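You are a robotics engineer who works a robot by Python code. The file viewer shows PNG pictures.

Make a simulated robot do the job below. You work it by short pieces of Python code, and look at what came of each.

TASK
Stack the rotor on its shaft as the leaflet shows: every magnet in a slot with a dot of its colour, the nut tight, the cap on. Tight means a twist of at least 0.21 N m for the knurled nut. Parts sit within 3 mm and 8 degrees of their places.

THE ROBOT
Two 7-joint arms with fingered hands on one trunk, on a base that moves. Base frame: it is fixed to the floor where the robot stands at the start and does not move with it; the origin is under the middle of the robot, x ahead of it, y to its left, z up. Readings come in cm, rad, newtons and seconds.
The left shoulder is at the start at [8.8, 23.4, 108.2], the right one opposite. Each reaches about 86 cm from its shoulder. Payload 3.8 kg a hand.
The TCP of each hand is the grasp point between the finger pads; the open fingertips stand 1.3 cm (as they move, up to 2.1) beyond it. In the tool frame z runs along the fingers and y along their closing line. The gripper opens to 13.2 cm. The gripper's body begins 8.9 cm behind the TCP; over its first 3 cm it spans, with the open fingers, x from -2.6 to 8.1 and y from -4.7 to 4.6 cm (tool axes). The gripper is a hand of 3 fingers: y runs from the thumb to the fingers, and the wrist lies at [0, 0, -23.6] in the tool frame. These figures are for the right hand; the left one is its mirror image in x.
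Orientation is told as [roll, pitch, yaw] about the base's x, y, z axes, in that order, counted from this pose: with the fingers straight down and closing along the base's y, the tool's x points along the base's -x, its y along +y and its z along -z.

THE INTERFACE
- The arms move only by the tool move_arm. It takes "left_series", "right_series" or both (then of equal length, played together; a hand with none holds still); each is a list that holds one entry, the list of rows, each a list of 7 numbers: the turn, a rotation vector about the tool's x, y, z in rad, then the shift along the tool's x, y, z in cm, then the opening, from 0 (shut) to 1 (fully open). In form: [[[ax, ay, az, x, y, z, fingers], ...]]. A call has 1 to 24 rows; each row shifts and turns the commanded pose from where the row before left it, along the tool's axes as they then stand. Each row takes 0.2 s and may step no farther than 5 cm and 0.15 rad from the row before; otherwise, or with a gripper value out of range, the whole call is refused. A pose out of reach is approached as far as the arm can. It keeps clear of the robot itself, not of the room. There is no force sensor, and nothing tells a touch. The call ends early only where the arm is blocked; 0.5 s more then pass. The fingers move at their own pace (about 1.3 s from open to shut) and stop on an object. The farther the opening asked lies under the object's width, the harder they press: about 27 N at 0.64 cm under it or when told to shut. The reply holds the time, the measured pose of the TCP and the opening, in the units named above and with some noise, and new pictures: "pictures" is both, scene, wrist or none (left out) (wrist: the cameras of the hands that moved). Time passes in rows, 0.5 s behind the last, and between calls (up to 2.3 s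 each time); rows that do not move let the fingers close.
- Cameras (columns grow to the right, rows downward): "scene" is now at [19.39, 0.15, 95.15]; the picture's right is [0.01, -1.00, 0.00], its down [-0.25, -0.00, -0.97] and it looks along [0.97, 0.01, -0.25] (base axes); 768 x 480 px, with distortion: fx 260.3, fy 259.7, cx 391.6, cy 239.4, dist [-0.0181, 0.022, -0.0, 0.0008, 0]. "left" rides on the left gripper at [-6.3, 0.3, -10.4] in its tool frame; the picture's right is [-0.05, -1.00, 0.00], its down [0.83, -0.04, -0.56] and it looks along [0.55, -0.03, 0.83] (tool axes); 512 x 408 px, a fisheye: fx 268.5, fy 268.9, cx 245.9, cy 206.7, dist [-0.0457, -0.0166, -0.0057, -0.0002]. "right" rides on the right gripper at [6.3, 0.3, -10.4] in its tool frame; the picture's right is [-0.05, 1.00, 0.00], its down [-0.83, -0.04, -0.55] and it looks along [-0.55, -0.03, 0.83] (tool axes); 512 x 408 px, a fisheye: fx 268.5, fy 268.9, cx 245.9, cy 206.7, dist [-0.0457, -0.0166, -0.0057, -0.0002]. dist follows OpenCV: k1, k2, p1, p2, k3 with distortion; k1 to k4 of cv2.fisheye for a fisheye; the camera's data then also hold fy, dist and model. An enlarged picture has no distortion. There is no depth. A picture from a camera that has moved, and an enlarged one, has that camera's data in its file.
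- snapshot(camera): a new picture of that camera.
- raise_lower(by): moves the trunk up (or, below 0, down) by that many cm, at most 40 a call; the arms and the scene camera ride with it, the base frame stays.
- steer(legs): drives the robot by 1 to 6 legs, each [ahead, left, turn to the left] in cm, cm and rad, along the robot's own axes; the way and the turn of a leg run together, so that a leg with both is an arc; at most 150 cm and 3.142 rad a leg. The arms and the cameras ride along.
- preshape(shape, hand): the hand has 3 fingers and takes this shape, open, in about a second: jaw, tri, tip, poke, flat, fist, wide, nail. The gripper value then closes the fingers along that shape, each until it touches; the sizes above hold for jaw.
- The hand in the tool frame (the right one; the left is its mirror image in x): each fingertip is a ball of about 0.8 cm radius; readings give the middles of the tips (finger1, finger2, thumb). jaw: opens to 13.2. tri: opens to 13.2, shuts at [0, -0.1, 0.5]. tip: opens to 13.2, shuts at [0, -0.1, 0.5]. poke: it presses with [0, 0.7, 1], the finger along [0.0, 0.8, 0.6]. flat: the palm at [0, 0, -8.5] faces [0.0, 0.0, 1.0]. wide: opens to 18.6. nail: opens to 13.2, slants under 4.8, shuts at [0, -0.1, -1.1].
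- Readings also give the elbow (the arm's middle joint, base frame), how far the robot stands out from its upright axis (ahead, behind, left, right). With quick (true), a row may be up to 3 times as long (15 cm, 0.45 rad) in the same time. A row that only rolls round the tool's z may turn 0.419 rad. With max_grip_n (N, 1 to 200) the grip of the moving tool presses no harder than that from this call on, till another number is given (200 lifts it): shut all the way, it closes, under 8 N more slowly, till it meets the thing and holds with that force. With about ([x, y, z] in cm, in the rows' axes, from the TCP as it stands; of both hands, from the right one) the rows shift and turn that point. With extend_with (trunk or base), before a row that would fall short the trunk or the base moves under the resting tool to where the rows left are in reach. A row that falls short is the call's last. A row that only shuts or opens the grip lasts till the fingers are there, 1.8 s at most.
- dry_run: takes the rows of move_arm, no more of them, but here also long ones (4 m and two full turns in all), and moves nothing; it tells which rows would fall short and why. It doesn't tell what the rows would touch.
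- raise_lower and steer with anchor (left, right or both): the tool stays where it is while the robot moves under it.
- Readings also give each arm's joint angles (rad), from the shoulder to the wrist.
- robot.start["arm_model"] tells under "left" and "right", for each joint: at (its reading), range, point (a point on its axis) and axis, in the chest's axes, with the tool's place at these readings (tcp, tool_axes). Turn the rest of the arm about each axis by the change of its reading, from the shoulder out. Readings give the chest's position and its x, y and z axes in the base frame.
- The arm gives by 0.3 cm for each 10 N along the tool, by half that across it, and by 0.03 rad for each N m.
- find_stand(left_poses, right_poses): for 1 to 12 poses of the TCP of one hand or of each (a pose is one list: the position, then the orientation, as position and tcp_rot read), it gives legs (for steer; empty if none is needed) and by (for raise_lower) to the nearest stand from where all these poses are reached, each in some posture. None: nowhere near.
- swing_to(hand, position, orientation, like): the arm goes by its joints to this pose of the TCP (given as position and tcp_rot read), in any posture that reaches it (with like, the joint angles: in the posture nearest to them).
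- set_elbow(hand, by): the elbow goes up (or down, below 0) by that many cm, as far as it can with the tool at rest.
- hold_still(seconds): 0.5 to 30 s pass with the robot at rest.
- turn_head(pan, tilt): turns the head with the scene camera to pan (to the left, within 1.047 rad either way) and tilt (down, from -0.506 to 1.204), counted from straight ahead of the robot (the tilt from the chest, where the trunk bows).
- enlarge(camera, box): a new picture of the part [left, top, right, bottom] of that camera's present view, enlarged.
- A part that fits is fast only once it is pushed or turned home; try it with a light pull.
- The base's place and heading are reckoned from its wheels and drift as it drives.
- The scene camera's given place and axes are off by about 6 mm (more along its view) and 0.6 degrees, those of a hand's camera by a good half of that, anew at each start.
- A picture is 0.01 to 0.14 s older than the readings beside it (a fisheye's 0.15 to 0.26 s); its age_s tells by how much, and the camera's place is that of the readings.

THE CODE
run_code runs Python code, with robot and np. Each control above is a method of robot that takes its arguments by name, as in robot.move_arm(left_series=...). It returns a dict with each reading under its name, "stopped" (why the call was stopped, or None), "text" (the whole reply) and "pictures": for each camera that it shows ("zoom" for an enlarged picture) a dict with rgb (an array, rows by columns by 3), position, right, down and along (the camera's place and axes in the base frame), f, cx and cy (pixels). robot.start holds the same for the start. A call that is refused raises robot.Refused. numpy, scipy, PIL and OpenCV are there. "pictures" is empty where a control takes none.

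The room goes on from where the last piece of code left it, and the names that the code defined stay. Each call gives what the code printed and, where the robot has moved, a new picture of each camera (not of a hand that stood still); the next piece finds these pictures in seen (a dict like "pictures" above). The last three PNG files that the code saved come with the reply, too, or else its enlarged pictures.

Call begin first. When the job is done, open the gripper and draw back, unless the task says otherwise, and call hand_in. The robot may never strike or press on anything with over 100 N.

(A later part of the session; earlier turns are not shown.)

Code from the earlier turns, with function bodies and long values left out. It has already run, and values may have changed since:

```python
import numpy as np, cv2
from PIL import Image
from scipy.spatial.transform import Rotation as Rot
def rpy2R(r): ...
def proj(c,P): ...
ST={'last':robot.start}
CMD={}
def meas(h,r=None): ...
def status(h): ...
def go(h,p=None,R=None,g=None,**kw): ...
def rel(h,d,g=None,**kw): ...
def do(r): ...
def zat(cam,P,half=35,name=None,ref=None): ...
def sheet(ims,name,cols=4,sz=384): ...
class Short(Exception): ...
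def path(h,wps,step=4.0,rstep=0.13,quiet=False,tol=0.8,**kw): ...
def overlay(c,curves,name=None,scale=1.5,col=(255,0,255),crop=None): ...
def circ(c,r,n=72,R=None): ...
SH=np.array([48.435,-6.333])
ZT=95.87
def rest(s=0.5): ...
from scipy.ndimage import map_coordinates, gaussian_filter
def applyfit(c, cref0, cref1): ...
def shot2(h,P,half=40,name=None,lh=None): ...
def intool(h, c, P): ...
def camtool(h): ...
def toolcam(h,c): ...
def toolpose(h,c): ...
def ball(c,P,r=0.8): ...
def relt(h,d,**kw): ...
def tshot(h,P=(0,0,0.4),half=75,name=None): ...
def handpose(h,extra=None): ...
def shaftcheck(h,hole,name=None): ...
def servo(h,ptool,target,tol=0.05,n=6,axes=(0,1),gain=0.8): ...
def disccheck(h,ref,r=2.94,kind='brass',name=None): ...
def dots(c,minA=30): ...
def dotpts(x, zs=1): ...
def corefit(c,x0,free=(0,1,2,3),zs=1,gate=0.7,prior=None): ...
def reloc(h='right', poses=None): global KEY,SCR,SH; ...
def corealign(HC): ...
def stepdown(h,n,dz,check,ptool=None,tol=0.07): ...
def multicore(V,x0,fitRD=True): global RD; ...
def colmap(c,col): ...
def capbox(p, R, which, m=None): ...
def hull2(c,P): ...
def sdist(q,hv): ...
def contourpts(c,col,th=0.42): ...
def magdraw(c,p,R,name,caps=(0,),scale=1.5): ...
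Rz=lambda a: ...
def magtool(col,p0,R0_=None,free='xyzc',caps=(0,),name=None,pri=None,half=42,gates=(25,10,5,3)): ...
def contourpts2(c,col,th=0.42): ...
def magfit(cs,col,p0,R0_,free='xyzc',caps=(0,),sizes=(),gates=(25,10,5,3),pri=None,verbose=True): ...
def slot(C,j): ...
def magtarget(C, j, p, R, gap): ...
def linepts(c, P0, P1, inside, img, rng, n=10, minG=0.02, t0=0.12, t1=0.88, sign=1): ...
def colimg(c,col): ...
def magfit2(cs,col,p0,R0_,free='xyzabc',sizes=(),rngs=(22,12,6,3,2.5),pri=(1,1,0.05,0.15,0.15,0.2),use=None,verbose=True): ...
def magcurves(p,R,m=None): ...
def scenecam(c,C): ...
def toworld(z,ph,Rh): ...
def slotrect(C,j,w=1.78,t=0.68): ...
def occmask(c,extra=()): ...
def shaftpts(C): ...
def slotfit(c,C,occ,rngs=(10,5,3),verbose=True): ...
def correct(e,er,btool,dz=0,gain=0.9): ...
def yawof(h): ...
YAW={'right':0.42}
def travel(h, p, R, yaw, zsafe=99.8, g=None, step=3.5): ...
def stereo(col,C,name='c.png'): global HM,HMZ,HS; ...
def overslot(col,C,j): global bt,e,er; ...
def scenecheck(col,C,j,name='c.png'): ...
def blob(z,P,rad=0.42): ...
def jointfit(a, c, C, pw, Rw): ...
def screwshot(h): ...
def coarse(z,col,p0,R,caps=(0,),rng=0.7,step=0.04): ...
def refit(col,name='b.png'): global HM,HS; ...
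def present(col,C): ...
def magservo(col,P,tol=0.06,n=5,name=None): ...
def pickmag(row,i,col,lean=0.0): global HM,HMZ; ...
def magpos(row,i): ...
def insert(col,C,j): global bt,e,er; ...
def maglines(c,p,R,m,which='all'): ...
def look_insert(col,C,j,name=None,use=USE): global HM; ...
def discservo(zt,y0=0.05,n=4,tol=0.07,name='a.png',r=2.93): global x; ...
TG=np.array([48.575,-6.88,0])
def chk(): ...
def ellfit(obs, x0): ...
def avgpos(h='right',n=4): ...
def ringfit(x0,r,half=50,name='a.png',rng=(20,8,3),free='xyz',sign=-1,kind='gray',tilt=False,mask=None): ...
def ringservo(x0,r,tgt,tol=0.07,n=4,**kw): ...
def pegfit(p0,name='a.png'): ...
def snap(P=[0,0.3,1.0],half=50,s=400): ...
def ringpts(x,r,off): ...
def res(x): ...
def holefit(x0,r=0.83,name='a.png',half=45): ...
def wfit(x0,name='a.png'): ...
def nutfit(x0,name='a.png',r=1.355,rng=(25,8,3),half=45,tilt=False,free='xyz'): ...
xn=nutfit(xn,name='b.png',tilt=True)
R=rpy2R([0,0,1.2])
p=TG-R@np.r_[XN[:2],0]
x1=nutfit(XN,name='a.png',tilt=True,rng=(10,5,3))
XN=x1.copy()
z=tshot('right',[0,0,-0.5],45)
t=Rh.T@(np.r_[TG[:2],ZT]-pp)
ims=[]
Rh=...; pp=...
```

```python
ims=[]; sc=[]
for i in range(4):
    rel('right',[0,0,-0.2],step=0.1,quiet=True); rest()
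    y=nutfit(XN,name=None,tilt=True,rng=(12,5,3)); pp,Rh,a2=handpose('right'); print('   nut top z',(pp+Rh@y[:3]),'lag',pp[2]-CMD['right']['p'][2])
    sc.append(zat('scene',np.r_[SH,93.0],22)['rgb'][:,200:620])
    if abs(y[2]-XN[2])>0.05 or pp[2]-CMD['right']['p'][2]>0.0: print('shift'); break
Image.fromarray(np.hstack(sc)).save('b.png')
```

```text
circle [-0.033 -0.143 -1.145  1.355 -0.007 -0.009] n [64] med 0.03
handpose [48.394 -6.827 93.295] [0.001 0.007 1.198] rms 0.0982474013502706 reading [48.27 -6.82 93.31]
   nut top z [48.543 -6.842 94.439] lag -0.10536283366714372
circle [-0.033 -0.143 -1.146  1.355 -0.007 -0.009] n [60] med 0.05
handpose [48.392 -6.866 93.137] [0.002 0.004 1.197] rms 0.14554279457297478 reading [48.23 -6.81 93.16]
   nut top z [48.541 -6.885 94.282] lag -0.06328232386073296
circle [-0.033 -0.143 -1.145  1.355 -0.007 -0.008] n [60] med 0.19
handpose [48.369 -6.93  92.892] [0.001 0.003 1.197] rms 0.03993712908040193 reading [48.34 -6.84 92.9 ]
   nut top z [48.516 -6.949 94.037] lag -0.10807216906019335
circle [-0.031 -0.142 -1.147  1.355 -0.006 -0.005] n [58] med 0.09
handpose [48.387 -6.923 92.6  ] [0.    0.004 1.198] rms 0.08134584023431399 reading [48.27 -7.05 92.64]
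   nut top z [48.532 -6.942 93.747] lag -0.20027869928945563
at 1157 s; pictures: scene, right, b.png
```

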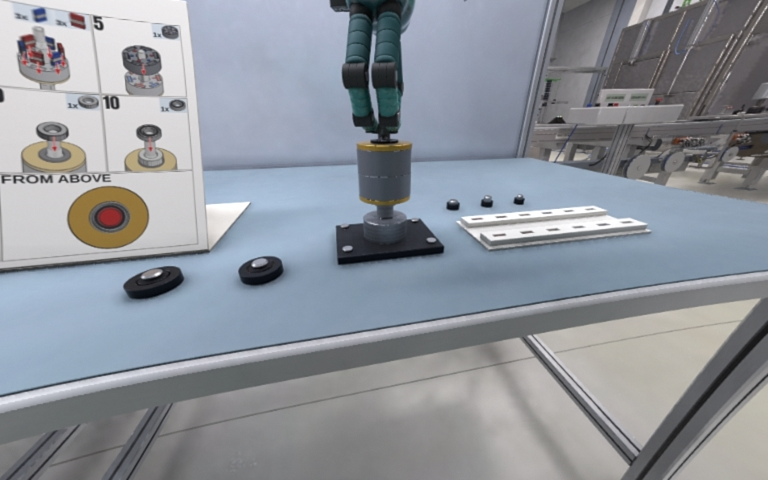

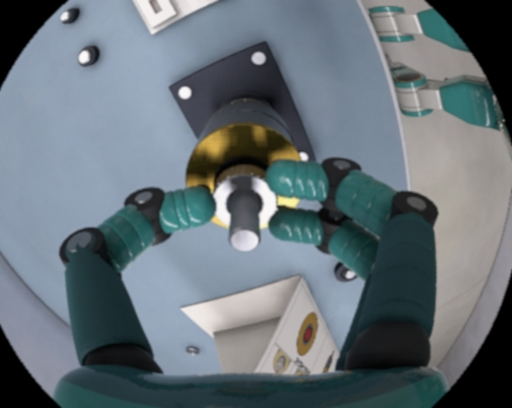

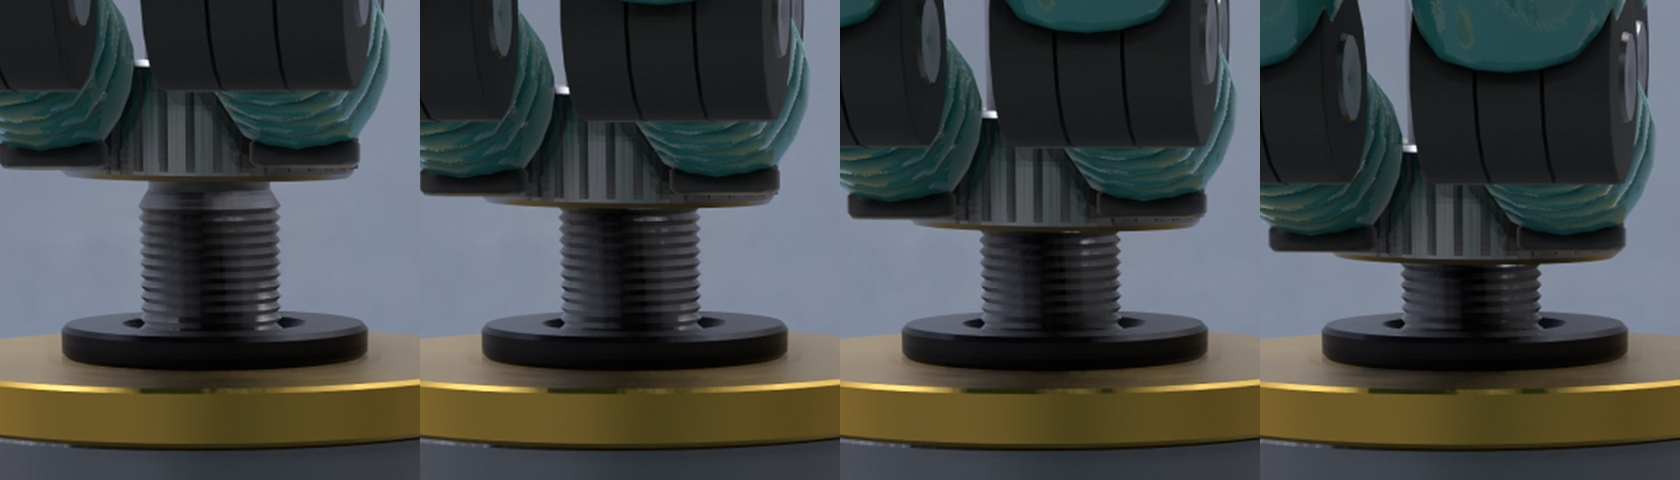

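```python
ims=[]; sc=[]
for i in range(4):
    rel('right',[0,0,-0.16],step=0.08,quiet=True); rest()
    y=nutfit(XN,name=None,tilt=True,rng=(12,5,3)); pp,Rh,a2=handpose('right'); print('   nut top z',(pp+Rh@y[:3]),'lag',pp[2]-CMD['right']['p'][2])
    sc.append(zat('scene',np.r_[SH,93.0],22)['rgb'][:,200:620])
    if abs(y[2]-XN[2])>0.04 or pp[2]-CMD['right']['p'][2]>0.0: print('shift'); break
Image.fromarray(np.hstack(sc)).save('b.png')
```

```text
circle [-0.03  -0.142 -1.148  1.355 -0.005 -0.003] n [58] med 0.06
handpose [48.421 -6.901 92.476] [0.003 0.006 1.197] rms 0.08924407133887519 reading [48.27 -6.92 92.43]
   nut top z [48.57  -6.919 93.624] lag -0.16410296197808805
circle [-0.042 -0.138 -1.124  1.355 -0.001  0.002] n [59] med 0.2
handpose [48.419 -6.901 92.357] [0.003 0.005 1.197] rms 0.09809985920427874 reading [48.31 -6.9  92.29]
   nut top z [48.568 -6.909 93.48 ] lag -0.12328692817374076
circle [-0.045 -0.154 -1.161  1.355  0.002  0.001] n [59] med 0.07
handpose [48.346 -6.902 92.317] [0.001 0.003 1.198] rms 0.10741337494522771 reading [48.22 -6.8  92.29]
   nut top z [48.51  -6.914 93.477] lag -0.003316659596166005
circle [ 0.031 -0.187 -1.297  1.355 -0.004 -0.038] n [61] med 0.4
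handpose [48.328 -6.877 92.249] [0.001 0.003 1.197] rms 0.010863321356523379 reading [48.26 -6.9  92.31]
   nut top z [48.493 -6.971 93.546] lag 0.08910440145757548
shift
at 1161 s; pictures: scene, right, b.png
```

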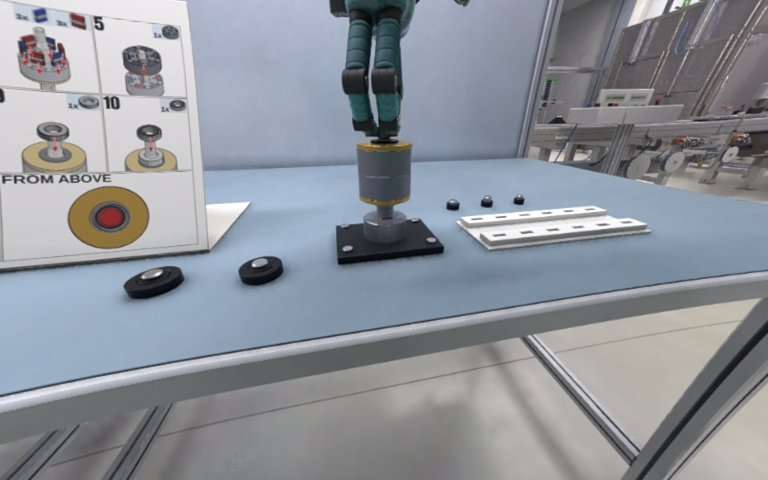

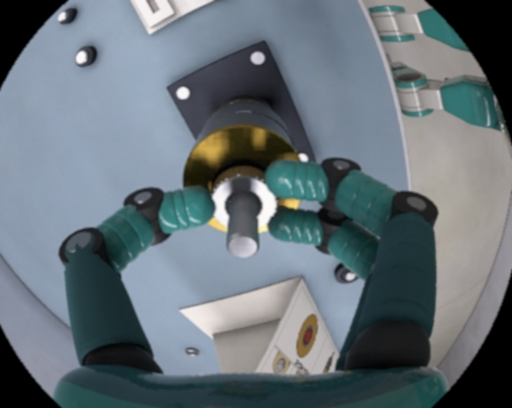

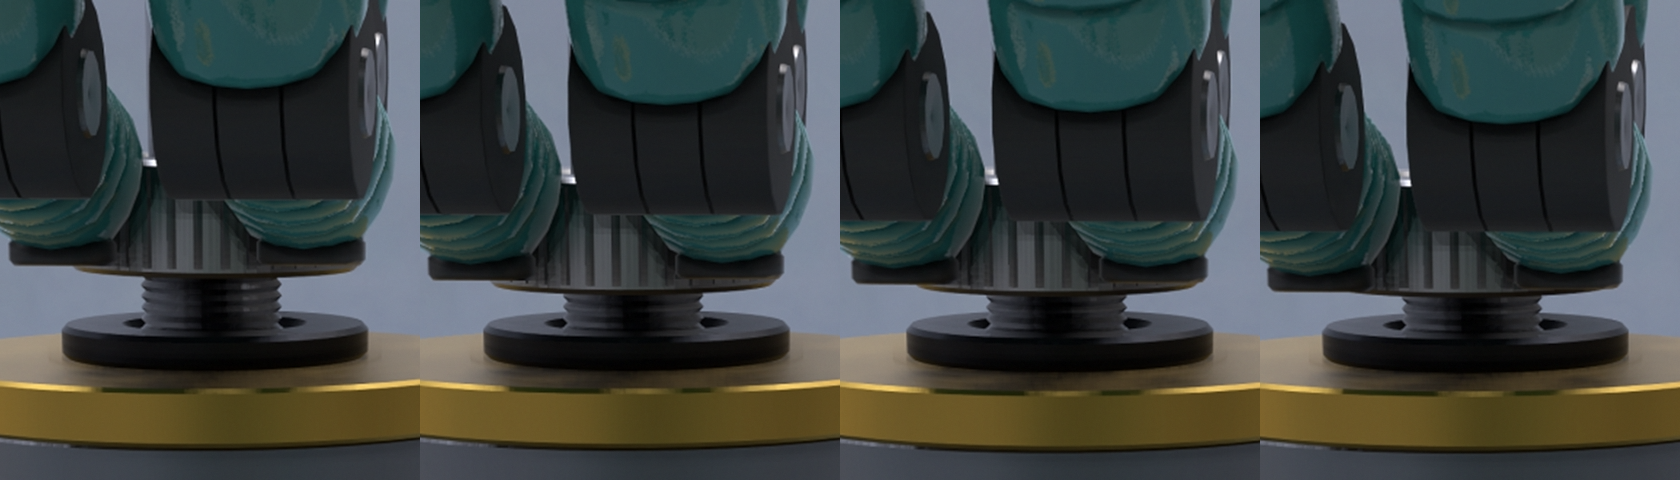

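```python
def twist(dy,ptool=(0,0),dz=0.0,rstep=0.13,**kw):
    c=CMD['right']; cen=c['p']+c['R']@np.r_[ptool[0],ptool[1],0]; n=int(np.ceil(abs(dy)/rstep-1e-9)); wps=[]
    for k in range(1,n+1):
        Q=Rot.from_rotvec([0,0,dy*k/n]).as_matrix(); wps.append((cen+Q@(c['p']-cen)+[0,0,dz*k/n],Q@c['R'],None))
    r=path('right',wps,rstep=0.149,**kw); YAW['right']+=dy; return r
sc=[zat('scene',np.r_[SH,93.0],22)['rgb'][:,100:720]]
rel('right',[0.05,0,0.08],quiet=True)
twist(-1.1,(-0.03,-0.14),0,rstep=0.1); rest()
sc.append(zat('scene',np.r_[SH,93.0],22)['rgb'][:,100:720]); Image.fromarray(np.hstack(sc)).save('b.png')
y=nutfit(XN,name='a.png',tilt=True,rng=(12,5,3)); pp,Rh,a2=handpose('right'); print('   nut top z',(pp+Rh@y[:3]),'lag',pp[2]-CMD['right']['p'][2])
```

```text
right t 1163.5 pos [48.48 -6.95 92.22] rpy [0.005 0.007 0.099] w 1.99 err [ 0.086 -0.074 -0.02 ] rerr [ 0.004  0.007 -0.001] stopped None
circle [ 0.026 -0.174 -1.303  1.355 -0.012 -0.028] n [66] med 0.27
handpose [48.637 -6.799 92.232] [0.005 0.008 0.099] rms 0.01819193029339269 reading [48.49 -6.94 92.22]
   nut top z [48.639 -6.98  93.534] lag -0.008458867160030081
at 1164 s; pictures: scene, right, b.png, a.png
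```

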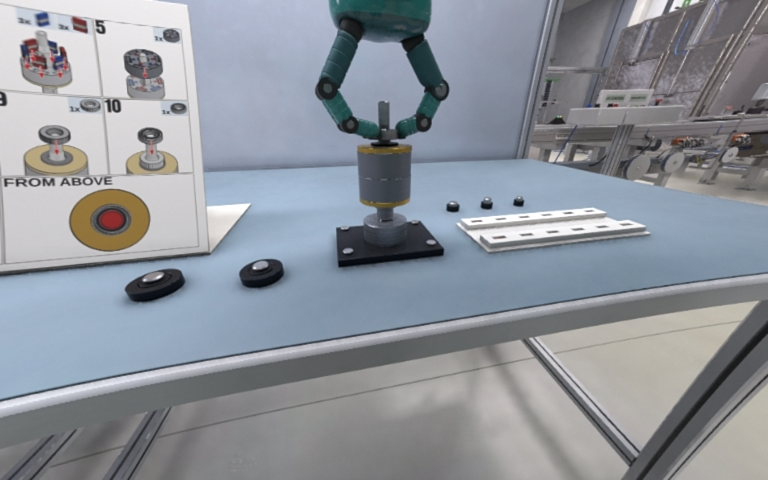

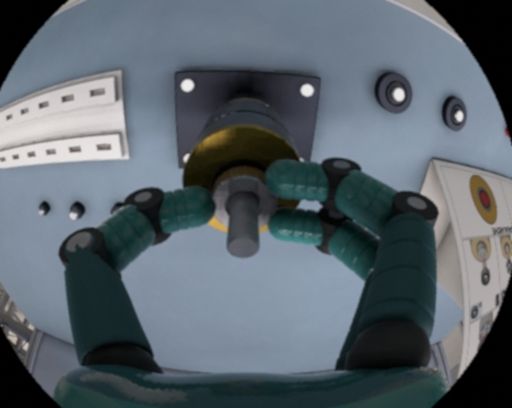

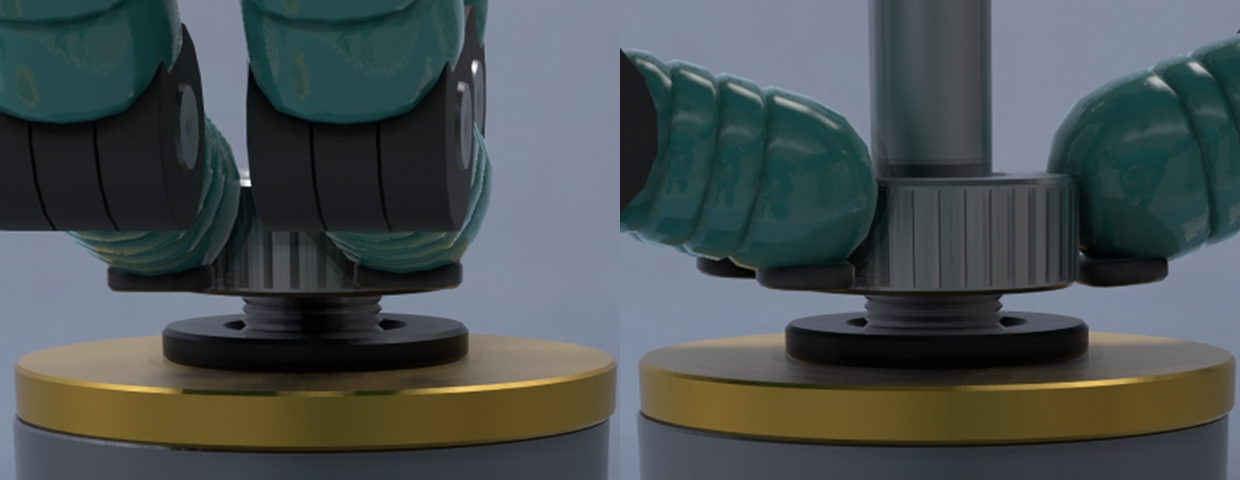

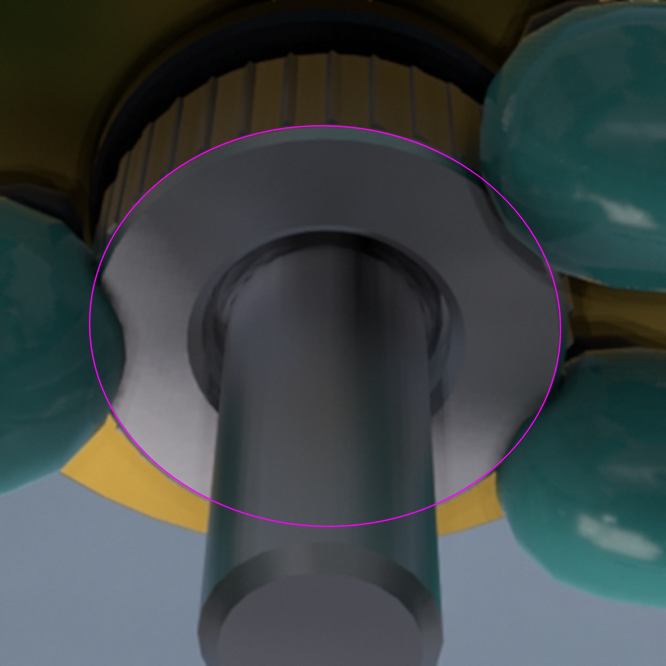

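```python
go('right',g=0.3,quiet=True); rest()
rel('right',[0,0,2.5],step=1,quiet=True)
do(robot.preshape(shape='jaw',hand='right')); CMD['right']['g']=1
go('right',g=0.32,quiet=True); rest()
def gap(name=None):
    c=zat('scene',np.r_[SH,92.5],14,name); return c
c=gap('b.png')
print(ST['last']['right_joint angles'],ST['last']['right_elbow'],ST['last']['chest position'])
rows=[[0,0,-1.0,0,0,0,0.32]]*5+[[0,0,-0.5,0,0,0,0.32]]
print(robot.dry_run(right_series=[rows])['text'])
```

```text
[1.997, 0.887, -1.185, 1.745, -1.415, 1.688, 2.789] [38.24, -34.75, 114.63] [3.62, -0.03, 109.01]
every row is in reach
right fingertips at the last pose, as now bent (base frame): [[49.3, -3.8, 94.1], [51.2, -5.3, 94.1], [46.5, -9.1, 94.2]]
at 1170 s; pictures: scene, right, b.png
```

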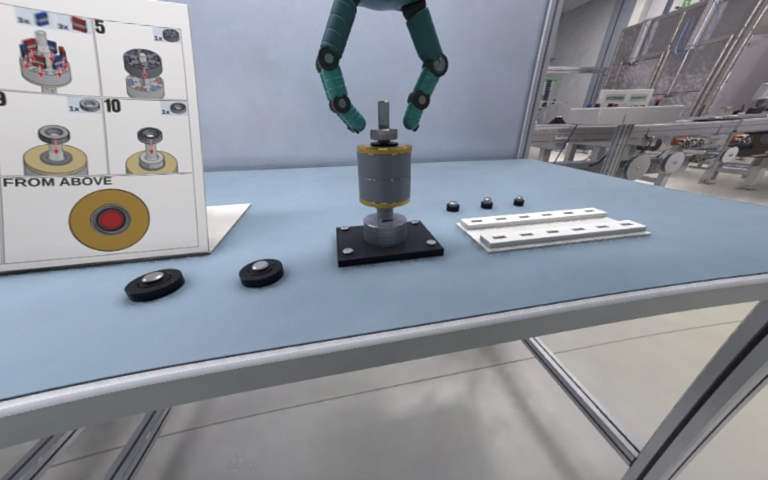

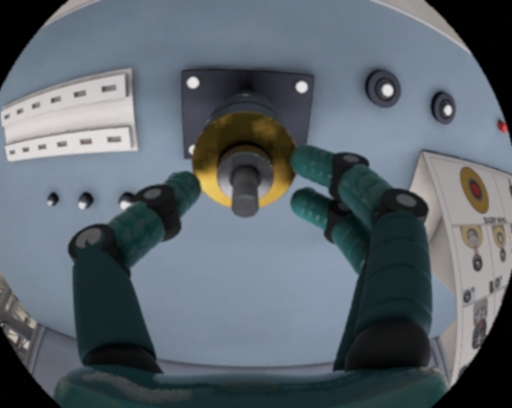

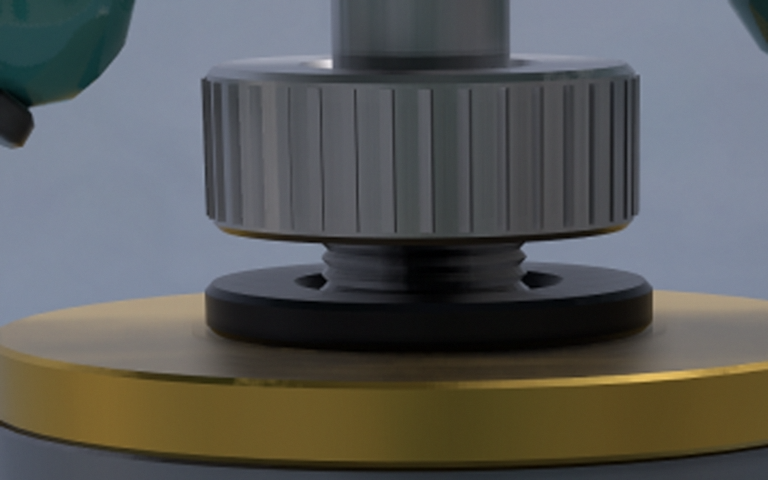

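```python
go('right',[48.45,-6.92,94.6],rpy2R([0,0,0.3]),quiet=True); YAW['right']=0.3
OFF=[]
for k in range(6):
    if k: twist(1.0,quiet=True)
    rest()
    try: pp,Rh,a2=handpose('right'); OFF.append((YAW['right'],pp-CMD['right']['p'],meas('right')[0]-CMD['right']['p']))
    except Exception as e: print('fail',e)
    print('   ',YAW['right'],ST['last']['right_joint angles'],ST['last']['chest position'])
for o in OFF: print(o)
```

```text
handpose [48.638 -6.875 94.453] [0.003 0.009 0.299] rms 0.13845433587515807 reading [48.47 -6.88 94.42]
    0.3 [1.986, 0.885, -1.175, 1.745, -1.422, 1.695, 2.588] [3.62, -0.03, 109.01]
handpose [48.598 -6.844 94.439] [ 0.005 -0.001  1.298] rms 0.06818702781193083 reading [48.54 -6.82 94.45]
    1.3 [1.953, 0.871, -1.124, 1.744, -1.45, 1.73, 1.593] [3.62, -0.03, 109.01]
handpose [48.53  -6.907 94.45 ] [ 0.006 -0.003  2.298] rms 0.12805227983107959 reading [48.51 -6.86 94.46]
    2.3 [1.95, 0.867, -1.107, 1.744, -1.454, 1.747, 0.599] [3.72, -0.1, 108.77]
handpose [48.528 -6.955 94.459] [ 0.    -0.003 -2.984] rms 0.05015764281912456 reading [48.53 -6.82 94.48]
    3.3 [1.923, 0.853, -1.065, 1.742, -1.475, 1.777, -0.4] [3.73, -0.1, 108.77]
handpose [48.645 -6.915 94.405] [-0.002 -0.004 -1.987] rms 0.14885004583330672 reading [48.56 -6.79 94.4 ]
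    4.3 [1.944, 0.859, -1.089, 1.74, -1.463, 1.763, -1.4] [3.76, -0.0, 108.56]
handpose [48.702 -6.959 94.402] [-0.005 -0.001 -0.989] rms 0.24133704233663425 reading [48.55 -6.89 94.4 ]
    5.3 [1.915, 0.85, -1.065, 1.747, -1.485, 1.778, -2.395] [3.68, -0.1, 109.01]
(0.3, array([ 0.188,  0.045, -0.147]), array([ 0.02,  0.04, -0.18]))
(1.3, array([ 0.148,  0.076, -0.161]), array([ 0.09,  0.1 , -0.15]))
(2.3, array([ 0.08 ,  0.013, -0.15 ]), array([ 0.06,  0.06, -0.14]))
(3.3, array([ 0.078, -0.035, -0.141]), array([ 0.08,  0.1 , -0.12]))
(4.3, array([ 0.195,  0.005, -0.195]), array([ 0.11,  0.13, -0.2 ]))
(5.3, array([ 0.252, -0.039, -0.198]), array([ 0.1 ,  0.03, -0.2 ]))
at 1184 s; pictures: scene, right, 2534_zoom.png, 2537_zoom.png, 2540_zoom.png
```

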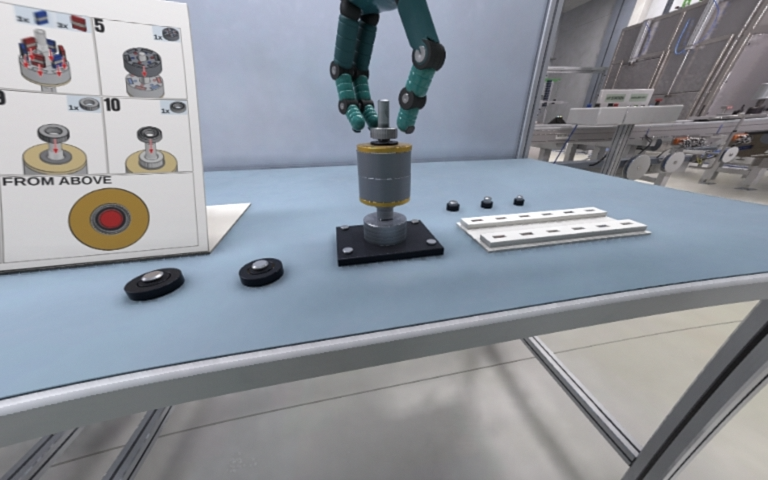

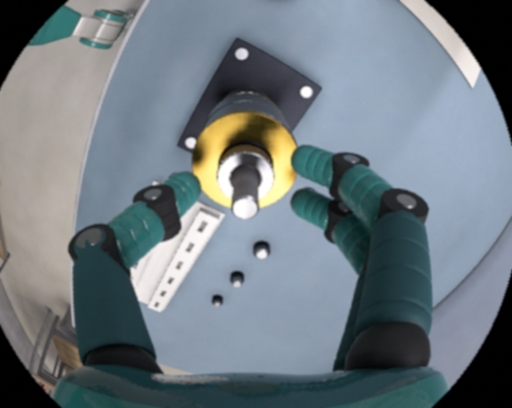

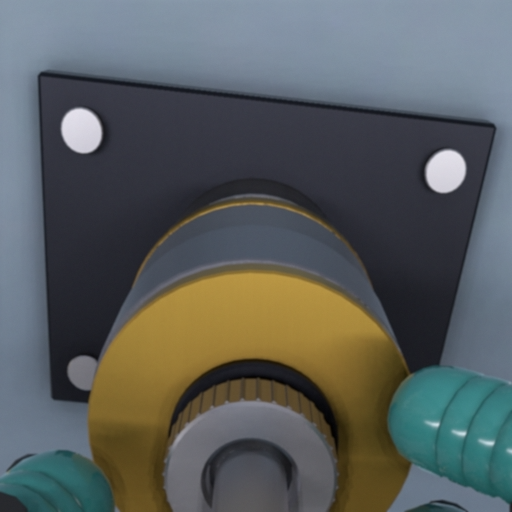

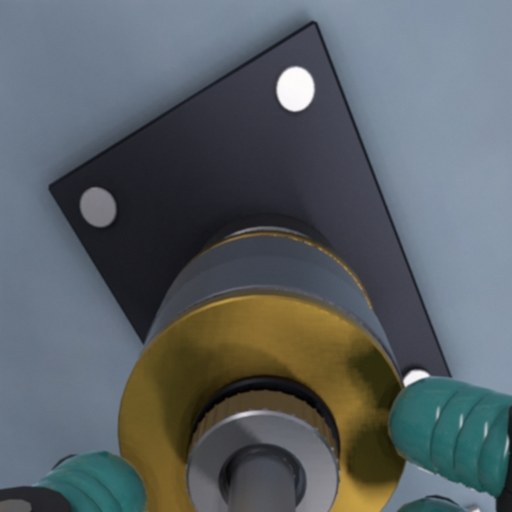

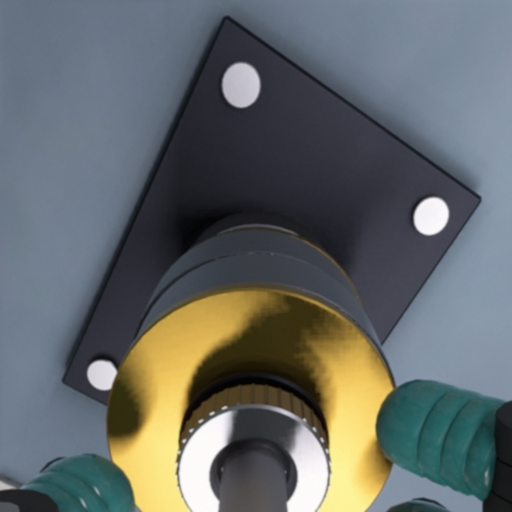

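```python
AX=np.array([48.41,-6.90])
go('right',np.r_[AX,93.58],step=0.5,quiet=True); rest()
handpose('right')
go('right',g=0.12,max_grip_n=12); rest(); print(ST['last']['right_fingertips'])
sc=[gap()['rgb']]; ims=[]; snap([0,0,0.2],50)
twist(-2.2,dz=-0.04,rstep=0.12); rest(); print(ST['last']['right_fingertips'])
sc.append(gap()['rgb']); snap([0,0,0.2],50)
Image.fromarray(np.hstack(sc)).save('b.png'); Image.fromarray(np.hstack(ims)).save('a.png')
```

```text
handpose [48.6   -6.962 93.47 ] [-0.003 -0.003 -0.989] rms 0.27106223930762585 reading [48.4  -6.88 93.42]
right t 1186.5 pos [48.4  -6.89 93.37] rpy [-0.002 -0.001 -0.989] w 2.51 err [-0.01  0.01 -0.21] rerr [-0.002  0.001 -0.006] stopped None
[[1.15, 1.77, 0.4], [-1.21, 1.7, 0.39], [0.01, -1.99, 0.27]]
right t 1191.3 pos [48.37 -6.81 93.45] rpy [ 0.    -0.003  3.096] w 2.38 err [-0.04  0.09 -0.09] rerr [ 0.     0.003 -0.004] stopped None
[[1.21, 1.73, 0.54], [-1.21, 1.7, 0.39], [0.01, -2.02, 0.35]]
at 1192 s; pictures: scene, right, b.png, a.png
```

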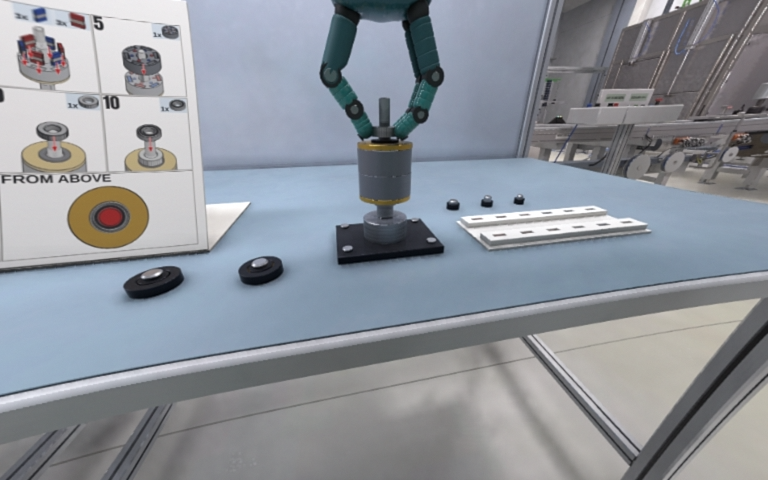

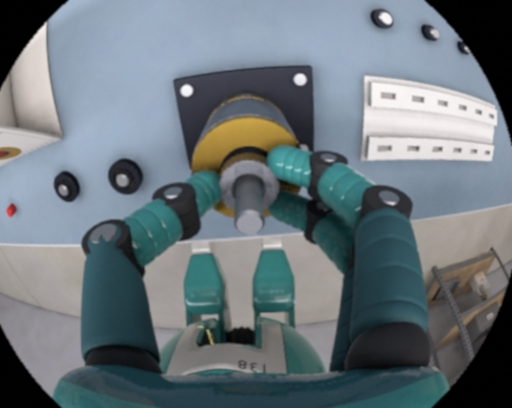

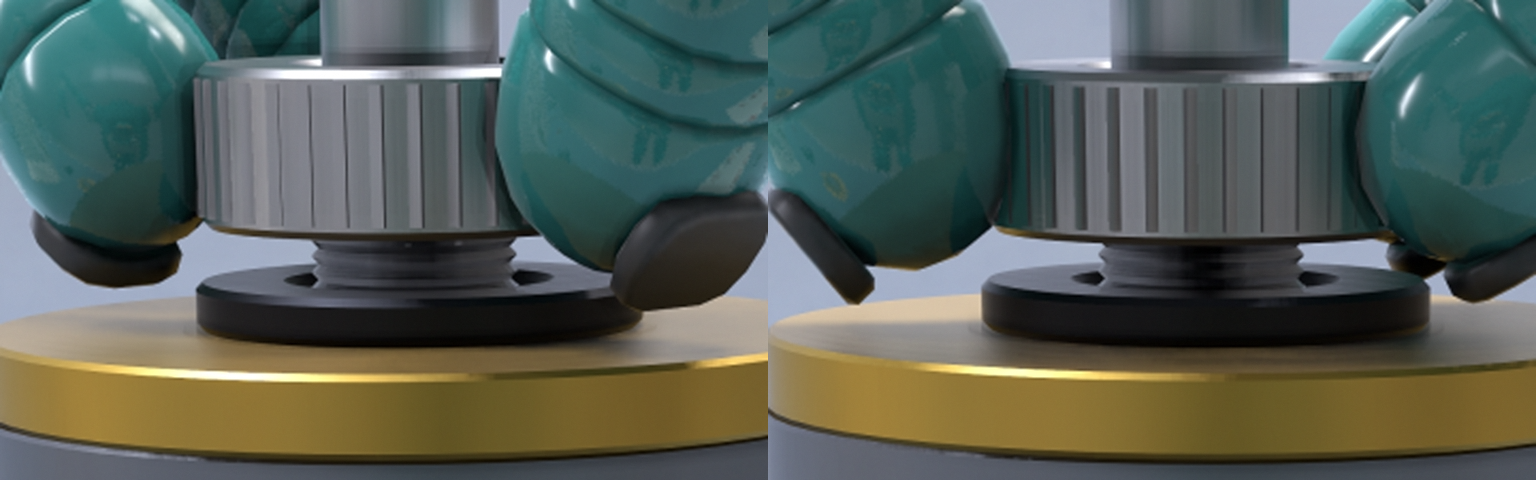

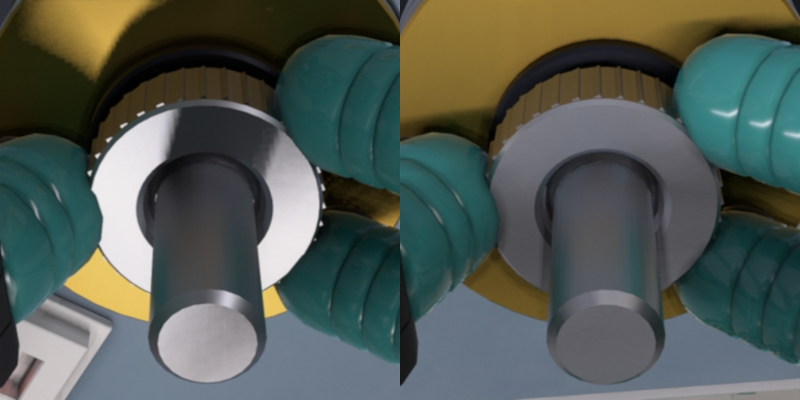

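```python
twist(-2.8,dz=-0.06,rstep=0.12); rest(); print(ST['last']['right_fingertips'])
go('right',g=0.3,quiet=True); rest()
c=gap('b.png')
```

```text
right t 1196.9 pos [48.44 -6.81 93.35] rpy [0.006 0.001 0.3  ] w 2.26 err [ 0.03  0.09 -0.13] rerr [ 0.005  0.003 -0.   ] stopped None
[[1.21, 1.73, 0.54], [-1.16, 1.71, 0.57], [-0.01, -1.86, 0.25]]
at 1199 s; pictures: scene, right, b.png
```

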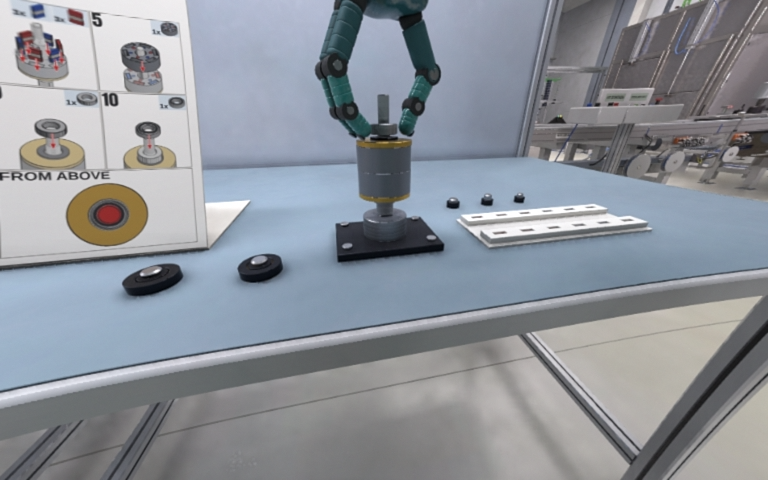

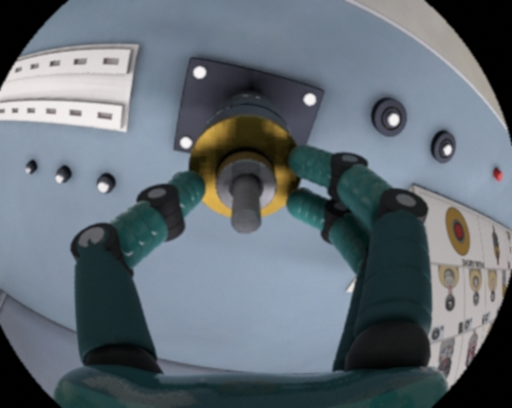

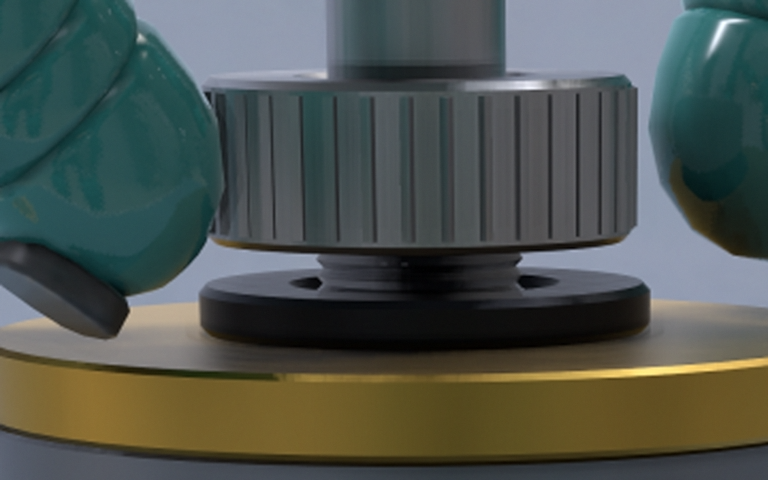

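```python
def windback(to=5.3,z=94.0):
    go('right',np.r_[AX,z],g=0.3,quiet=True)
    n=int(np.ceil((to-YAW['right'])/0.4)); d=(to-YAW['right'])/n
    r=do(robot.move_arm(right_series=[[[0,0,-d,0,0,0,0.3]]*n])); 
    CMD['right']['R']=CMD['right']['R']@Rot.from_rotvec([0,0,-d*n]).as_matrix(); YAW['right']=to
    if r['stopped'] or np.linalg.norm(Rot.from_matrix(meas('right')[1]@CMD['right']['R'].T).as_rotvec())>0.06: print(r['text']); raise Short()
def stroke(dy=-5.0,z0=93.55,dz=-0.08,N=12):
    windback(); go('right',np.r_[AX,z0],rpy2R([0,0,5.3]),quiet=True); rest()
    go('right',g=0.12,max_grip_n=N,quiet=True); rest()
    twist(dy,dz=dz,rstep=0.13); print(ST['last']['right_fingertips'])
    go('right',g=0.3,quiet=True); rest()
sc=[]
for k in range(2):
    stroke(); sc.append(gap()['rgb'])
Image.fromarray(np.hstack(sc)).save('b.png')
```

```text
right t 1214.0 pos [48.54 -6.92 93.4 ] rpy [ 0.    -0.001  0.299] w 2.48 err [ 0.13 -0.02 -0.07] rerr [ 0.    -0.001 -0.001] stopped None
[[1.15, 1.88, 0.44], [-1.11, 1.78, 0.49], [0.02, -1.75, 0.31]]
right t 1230.7 pos [48.55 -6.68 93.62] rpy [0.004 0.005 0.294] w 2.12 err [0.14 0.22 0.15] rerr [ 0.002  0.006 -0.006] stopped None
[[1.19, 1.63, 0.52], [-1.21, 1.71, 0.46], [-0.02, -1.99, 0.41]]
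at 1232 s; pictures: scene, b.png
```

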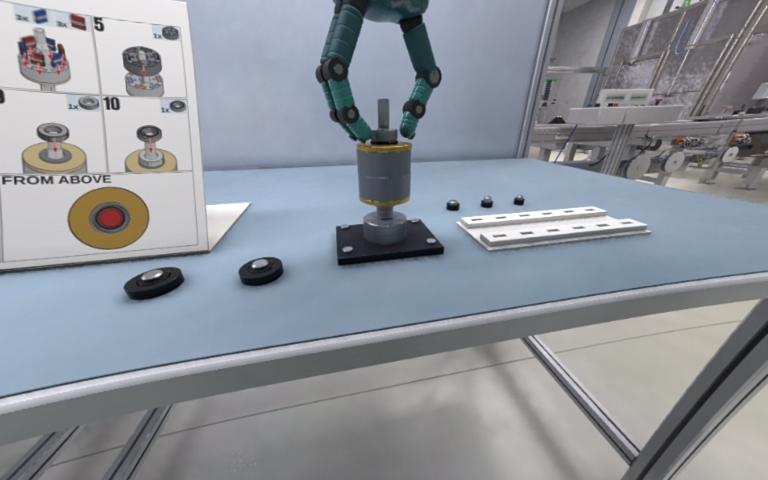

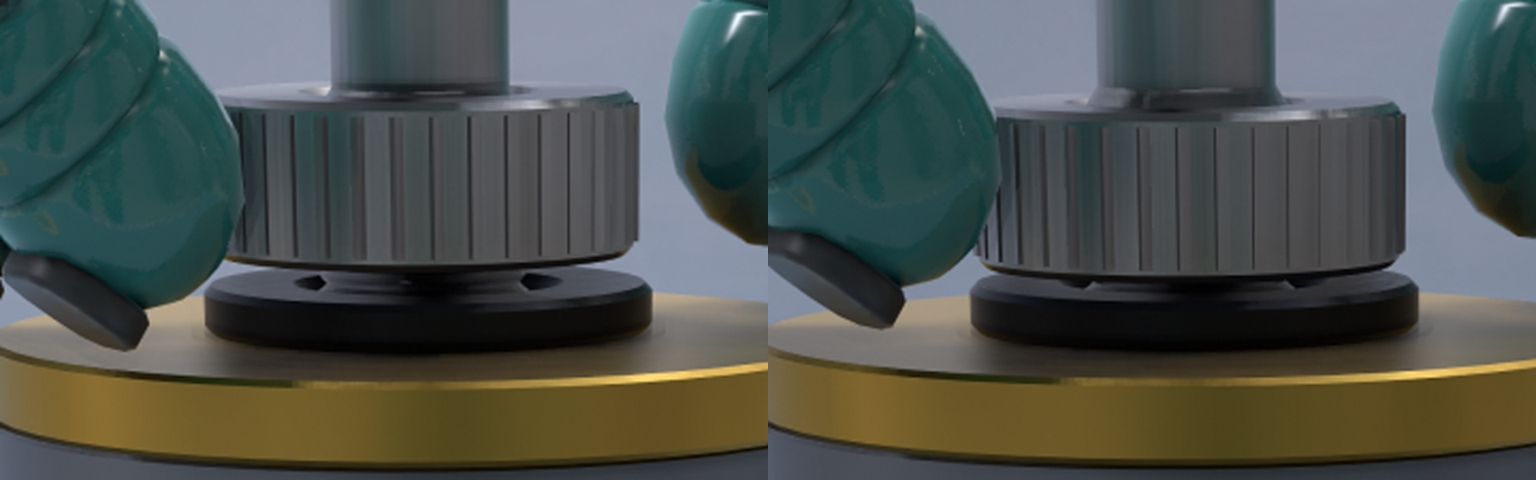

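```python
def setgrip(yaw,z=93.35):
    windback(yaw); go('right',np.r_[AX,93.7],rpy2R([0,0,yaw]),quiet=True); rest()
    return servo('right',[0,0,0],[48.56,-6.89,z],tol=0.06,n=4,axes=(0,1,2),gain=0.7)
setgrip(5.3)
go('right',g=0.12,max_grip_n=12,quiet=True); rest()
twist(-2.4,dz=-0.03,rstep=0.12); rest(); sc=[gap()['rgb']]
twist(-2.6,dz=-0.03,rstep=0.12); print(ST['last']['right_fingertips'])
go('right',g=0.3,quiet=True); rest(); sc.append(gap()['rgb'])
Image.fromarray(np.hstack(sc)).save('b.png')
```

```text
handpose [48.623 -6.906 93.789] [-0.001 -0.001 -0.99 ] rms 0.23919581448764266 reading [48.47 -6.79 93.78]
   err [-0.063  0.016 -0.439]
handpose [48.563 -6.889 93.435] [-0.004  0.001 -0.991] rms 0.2842551828709191 reading [48.33 -6.87 93.56]
   err [-0.003 -0.001 -0.085]
handpose [48.566 -6.898 93.467] [-0.003  0.001 -0.99 ] rms 0.28730619643516325 reading [48.45 -6.76 93.47]
   err [-0.006  0.008 -0.117]
handpose [48.567 -6.781 93.381] [-0.003 -0.001 -0.991] rms 0.23989253968715551 reading [48.29 -6.8  93.45]
   err [-0.007 -0.109 -0.031]
right t 1245.7 pos [48.39 -6.8  93.14] rpy [ 0.002 -0.001  2.893] w 2.42 err [ 0.031  0.084 -0.081] rerr [-0.002  0.001 -0.007] stopped None
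right t 1251.5 pos [48.39 -6.83 93.18] rpy [0.003 0.007 0.298] w 2.39 err [ 0.031  0.054 -0.011] rerr [ 0.001  0.008 -0.002] stopped None
[[1.22, 1.78, 0.47], [-1.17, 1.92, 0.38], [-0.01, -1.97, 0.27]]
at 1254 s; pictures: scene, b.png
```

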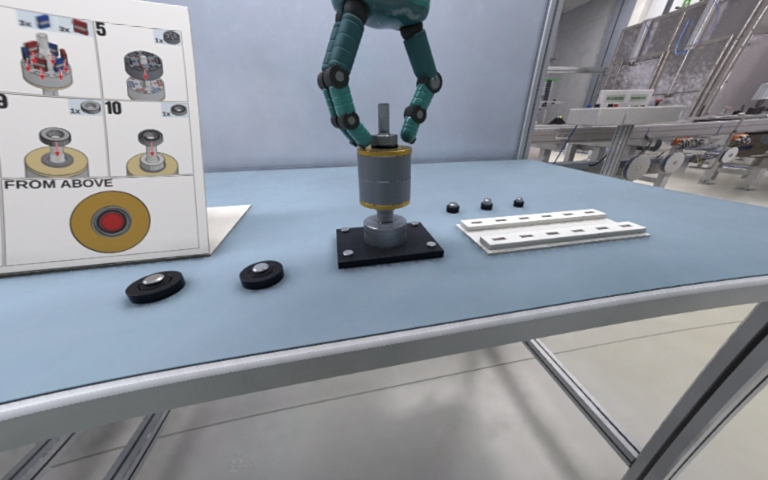

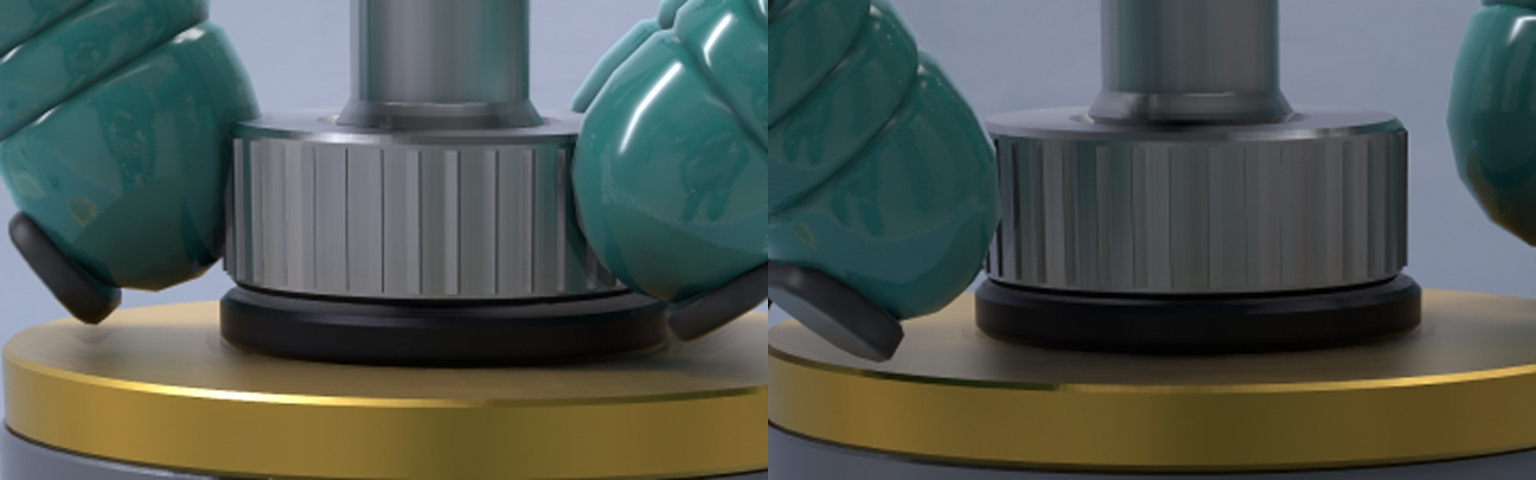

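```python
def knurl(z,cen,r=1.41,span=35):
    th=np.radians(np.arange(-span,span+.01,0.25)); out=[]
    for dz in np.linspace(0.2,0.7,6):
        P=np.stack([cen[0]+r*np.cos(th),cen[1]+r*np.sin(th),np.full_like(th,cen[2]+dz)],1); uv=proj(z,P)
        out.append(map_coordinates(z['rgb'].mean(2),[uv[:,1],uv[:,0]],order=1))
    pr=np.mean(out,0); pr=pr-gaussian_filter(pr,24)
    w=np.hanning(len(th)); e=(np.abs(np.gradient(gaussian_filter(pr,1)))*w*np.exp(-1j*36*th)).sum()
    return np.degrees(np.angle(e))/36, pr
LOG=[]
def monitor(tag=''):
    rest(); y1=meas('right')[1]; rest(); y2=meas('right')[1]
    er=np.mean([Rot.from_matrix(y@CMD['right']['R'].T).as_rotvec()[2] for y in (y1,y2)])
    import io,contextlib
    with contextlib.redirect_stdout(io.StringIO()):
        pp,Rh,a2=handpose('right')
    eh=Rot.from_matrix(Rh@CMD['right']['R'].T).as_rotvec()[2]
    z=tshot('right',[0,0,0.3],45); cen=np.array([0,-0.08,pp[2]-93.1])
    ph,pr=knurl(z,cen); LOG.append((YAW['right'],er,eh,ph,z,pr))
    print(tag,'yaw %.2f  err %.4f cam %.4f  knurl %.1f  z %.2f'%(YAW['right'],er,eh,ph,pp[2]),ST['last']['right_fingertips'])
    return er,eh,ph
setgrip(5.3,93.35)
go('right',g=0.12,max_grip_n=27,quiet=True); monitor()
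for k in range(8):
    twist(-0.3,dz=-0.004,rstep=0.1,quiet=True); er,eh,ph=monitor()
    if er>0.004: break
sheet([cv2.resize(l[4]['rgb'],(380,380)) for l in LOG[-4:]],'a.png') if False else Image.fromarray(np.hstack([cv2.resize(l[4]['rgb'],(420,420)) for l in LOG[-4:]])).save('a.png')
gap('b.png');
```

```text
handpose [48.609 -6.886 93.843] [-0.004 -0.001 -0.986] rms 0.27981702779498263 reading [48.5  -6.79 93.8 ]
   err [-0.049 -0.004 -0.493]
handpose [48.494 -6.961 93.538] [-0.004 -0.    -0.987] rms 0.2802566198644549 reading [48.38 -6.9  93.57]
   err [ 0.066  0.071 -0.188]
handpose [48.57  -6.856 93.409] [-0.003  0.    -0.986] rms 0.3103767019057865 reading [48.37 -6.79 93.49]
   err [-0.01  -0.034 -0.059]
 yaw 5.30  err -0.0048 cam -0.0032  knurl -2.3  z 93.34 [[1.17, 1.56, 0.41], [-1.27, 1.65, 0.55], [0.03, -1.85, 0.31]]
 yaw 5.00  err -0.0063 cam -0.0078  knurl 1.0  z 93.34 [[1.17, 1.56, 0.41], [-1.27, 1.65, 0.55], [-0.07, -1.9, 0.36]]
 yaw 4.70  err -0.0018 cam -0.0052  knurl 0.7  z 93.31 [[1.17, 1.56, 0.41], [-1.27, 1.65, 0.55], [-0.07, -1.9, 0.36]]
 yaw 4.40  err -0.0068 cam -0.0077  knurl 0.3  z 93.36 [[1.17, 1.56, 0.41], [-1.27, 1.65, 0.55], [-0.07, -1.9, 0.36]]
 yaw 4.10  err -0.0008 cam -0.0009  knurl 0.5  z 93.36 [[1.17, 1.56, 0.41], [-1.27, 1.65, 0.55], [-0.07, -1.9, 0.36]]
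 yaw 3.80  err -0.0008 cam -0.0025  knurl 1.0  z 93.38 [[1.21, 1.54, 0.46], [-1.27, 1.65, 0.55], [-0.07, -1.9, 0.36]]
 yaw 3.50  err -0.0068 cam -0.0081  knurl 2.0  z 93.38 [[1.19, 1.61, 0.41], [-1.27, 1.65, 0.55], [0.03, -2.05, 0.42]]
 yaw 3.20  err -0.0048 cam -0.0033  knurl 2.2  z 93.37 [[1.18, 1.59, 0.58], [-1.27, 1.65, 0.55], [0.03, -2.05, 0.42]]
 yaw 2.90  err -0.0010 cam -0.0003  knurl 2.0  z 93.38 [[1.18, 1.68, 0.52], [-1.27, 1.65, 0.55], [-0.05, -1.9, 0.38]]
at 1279 s; pictures: scene, right, a.png, b.png
```

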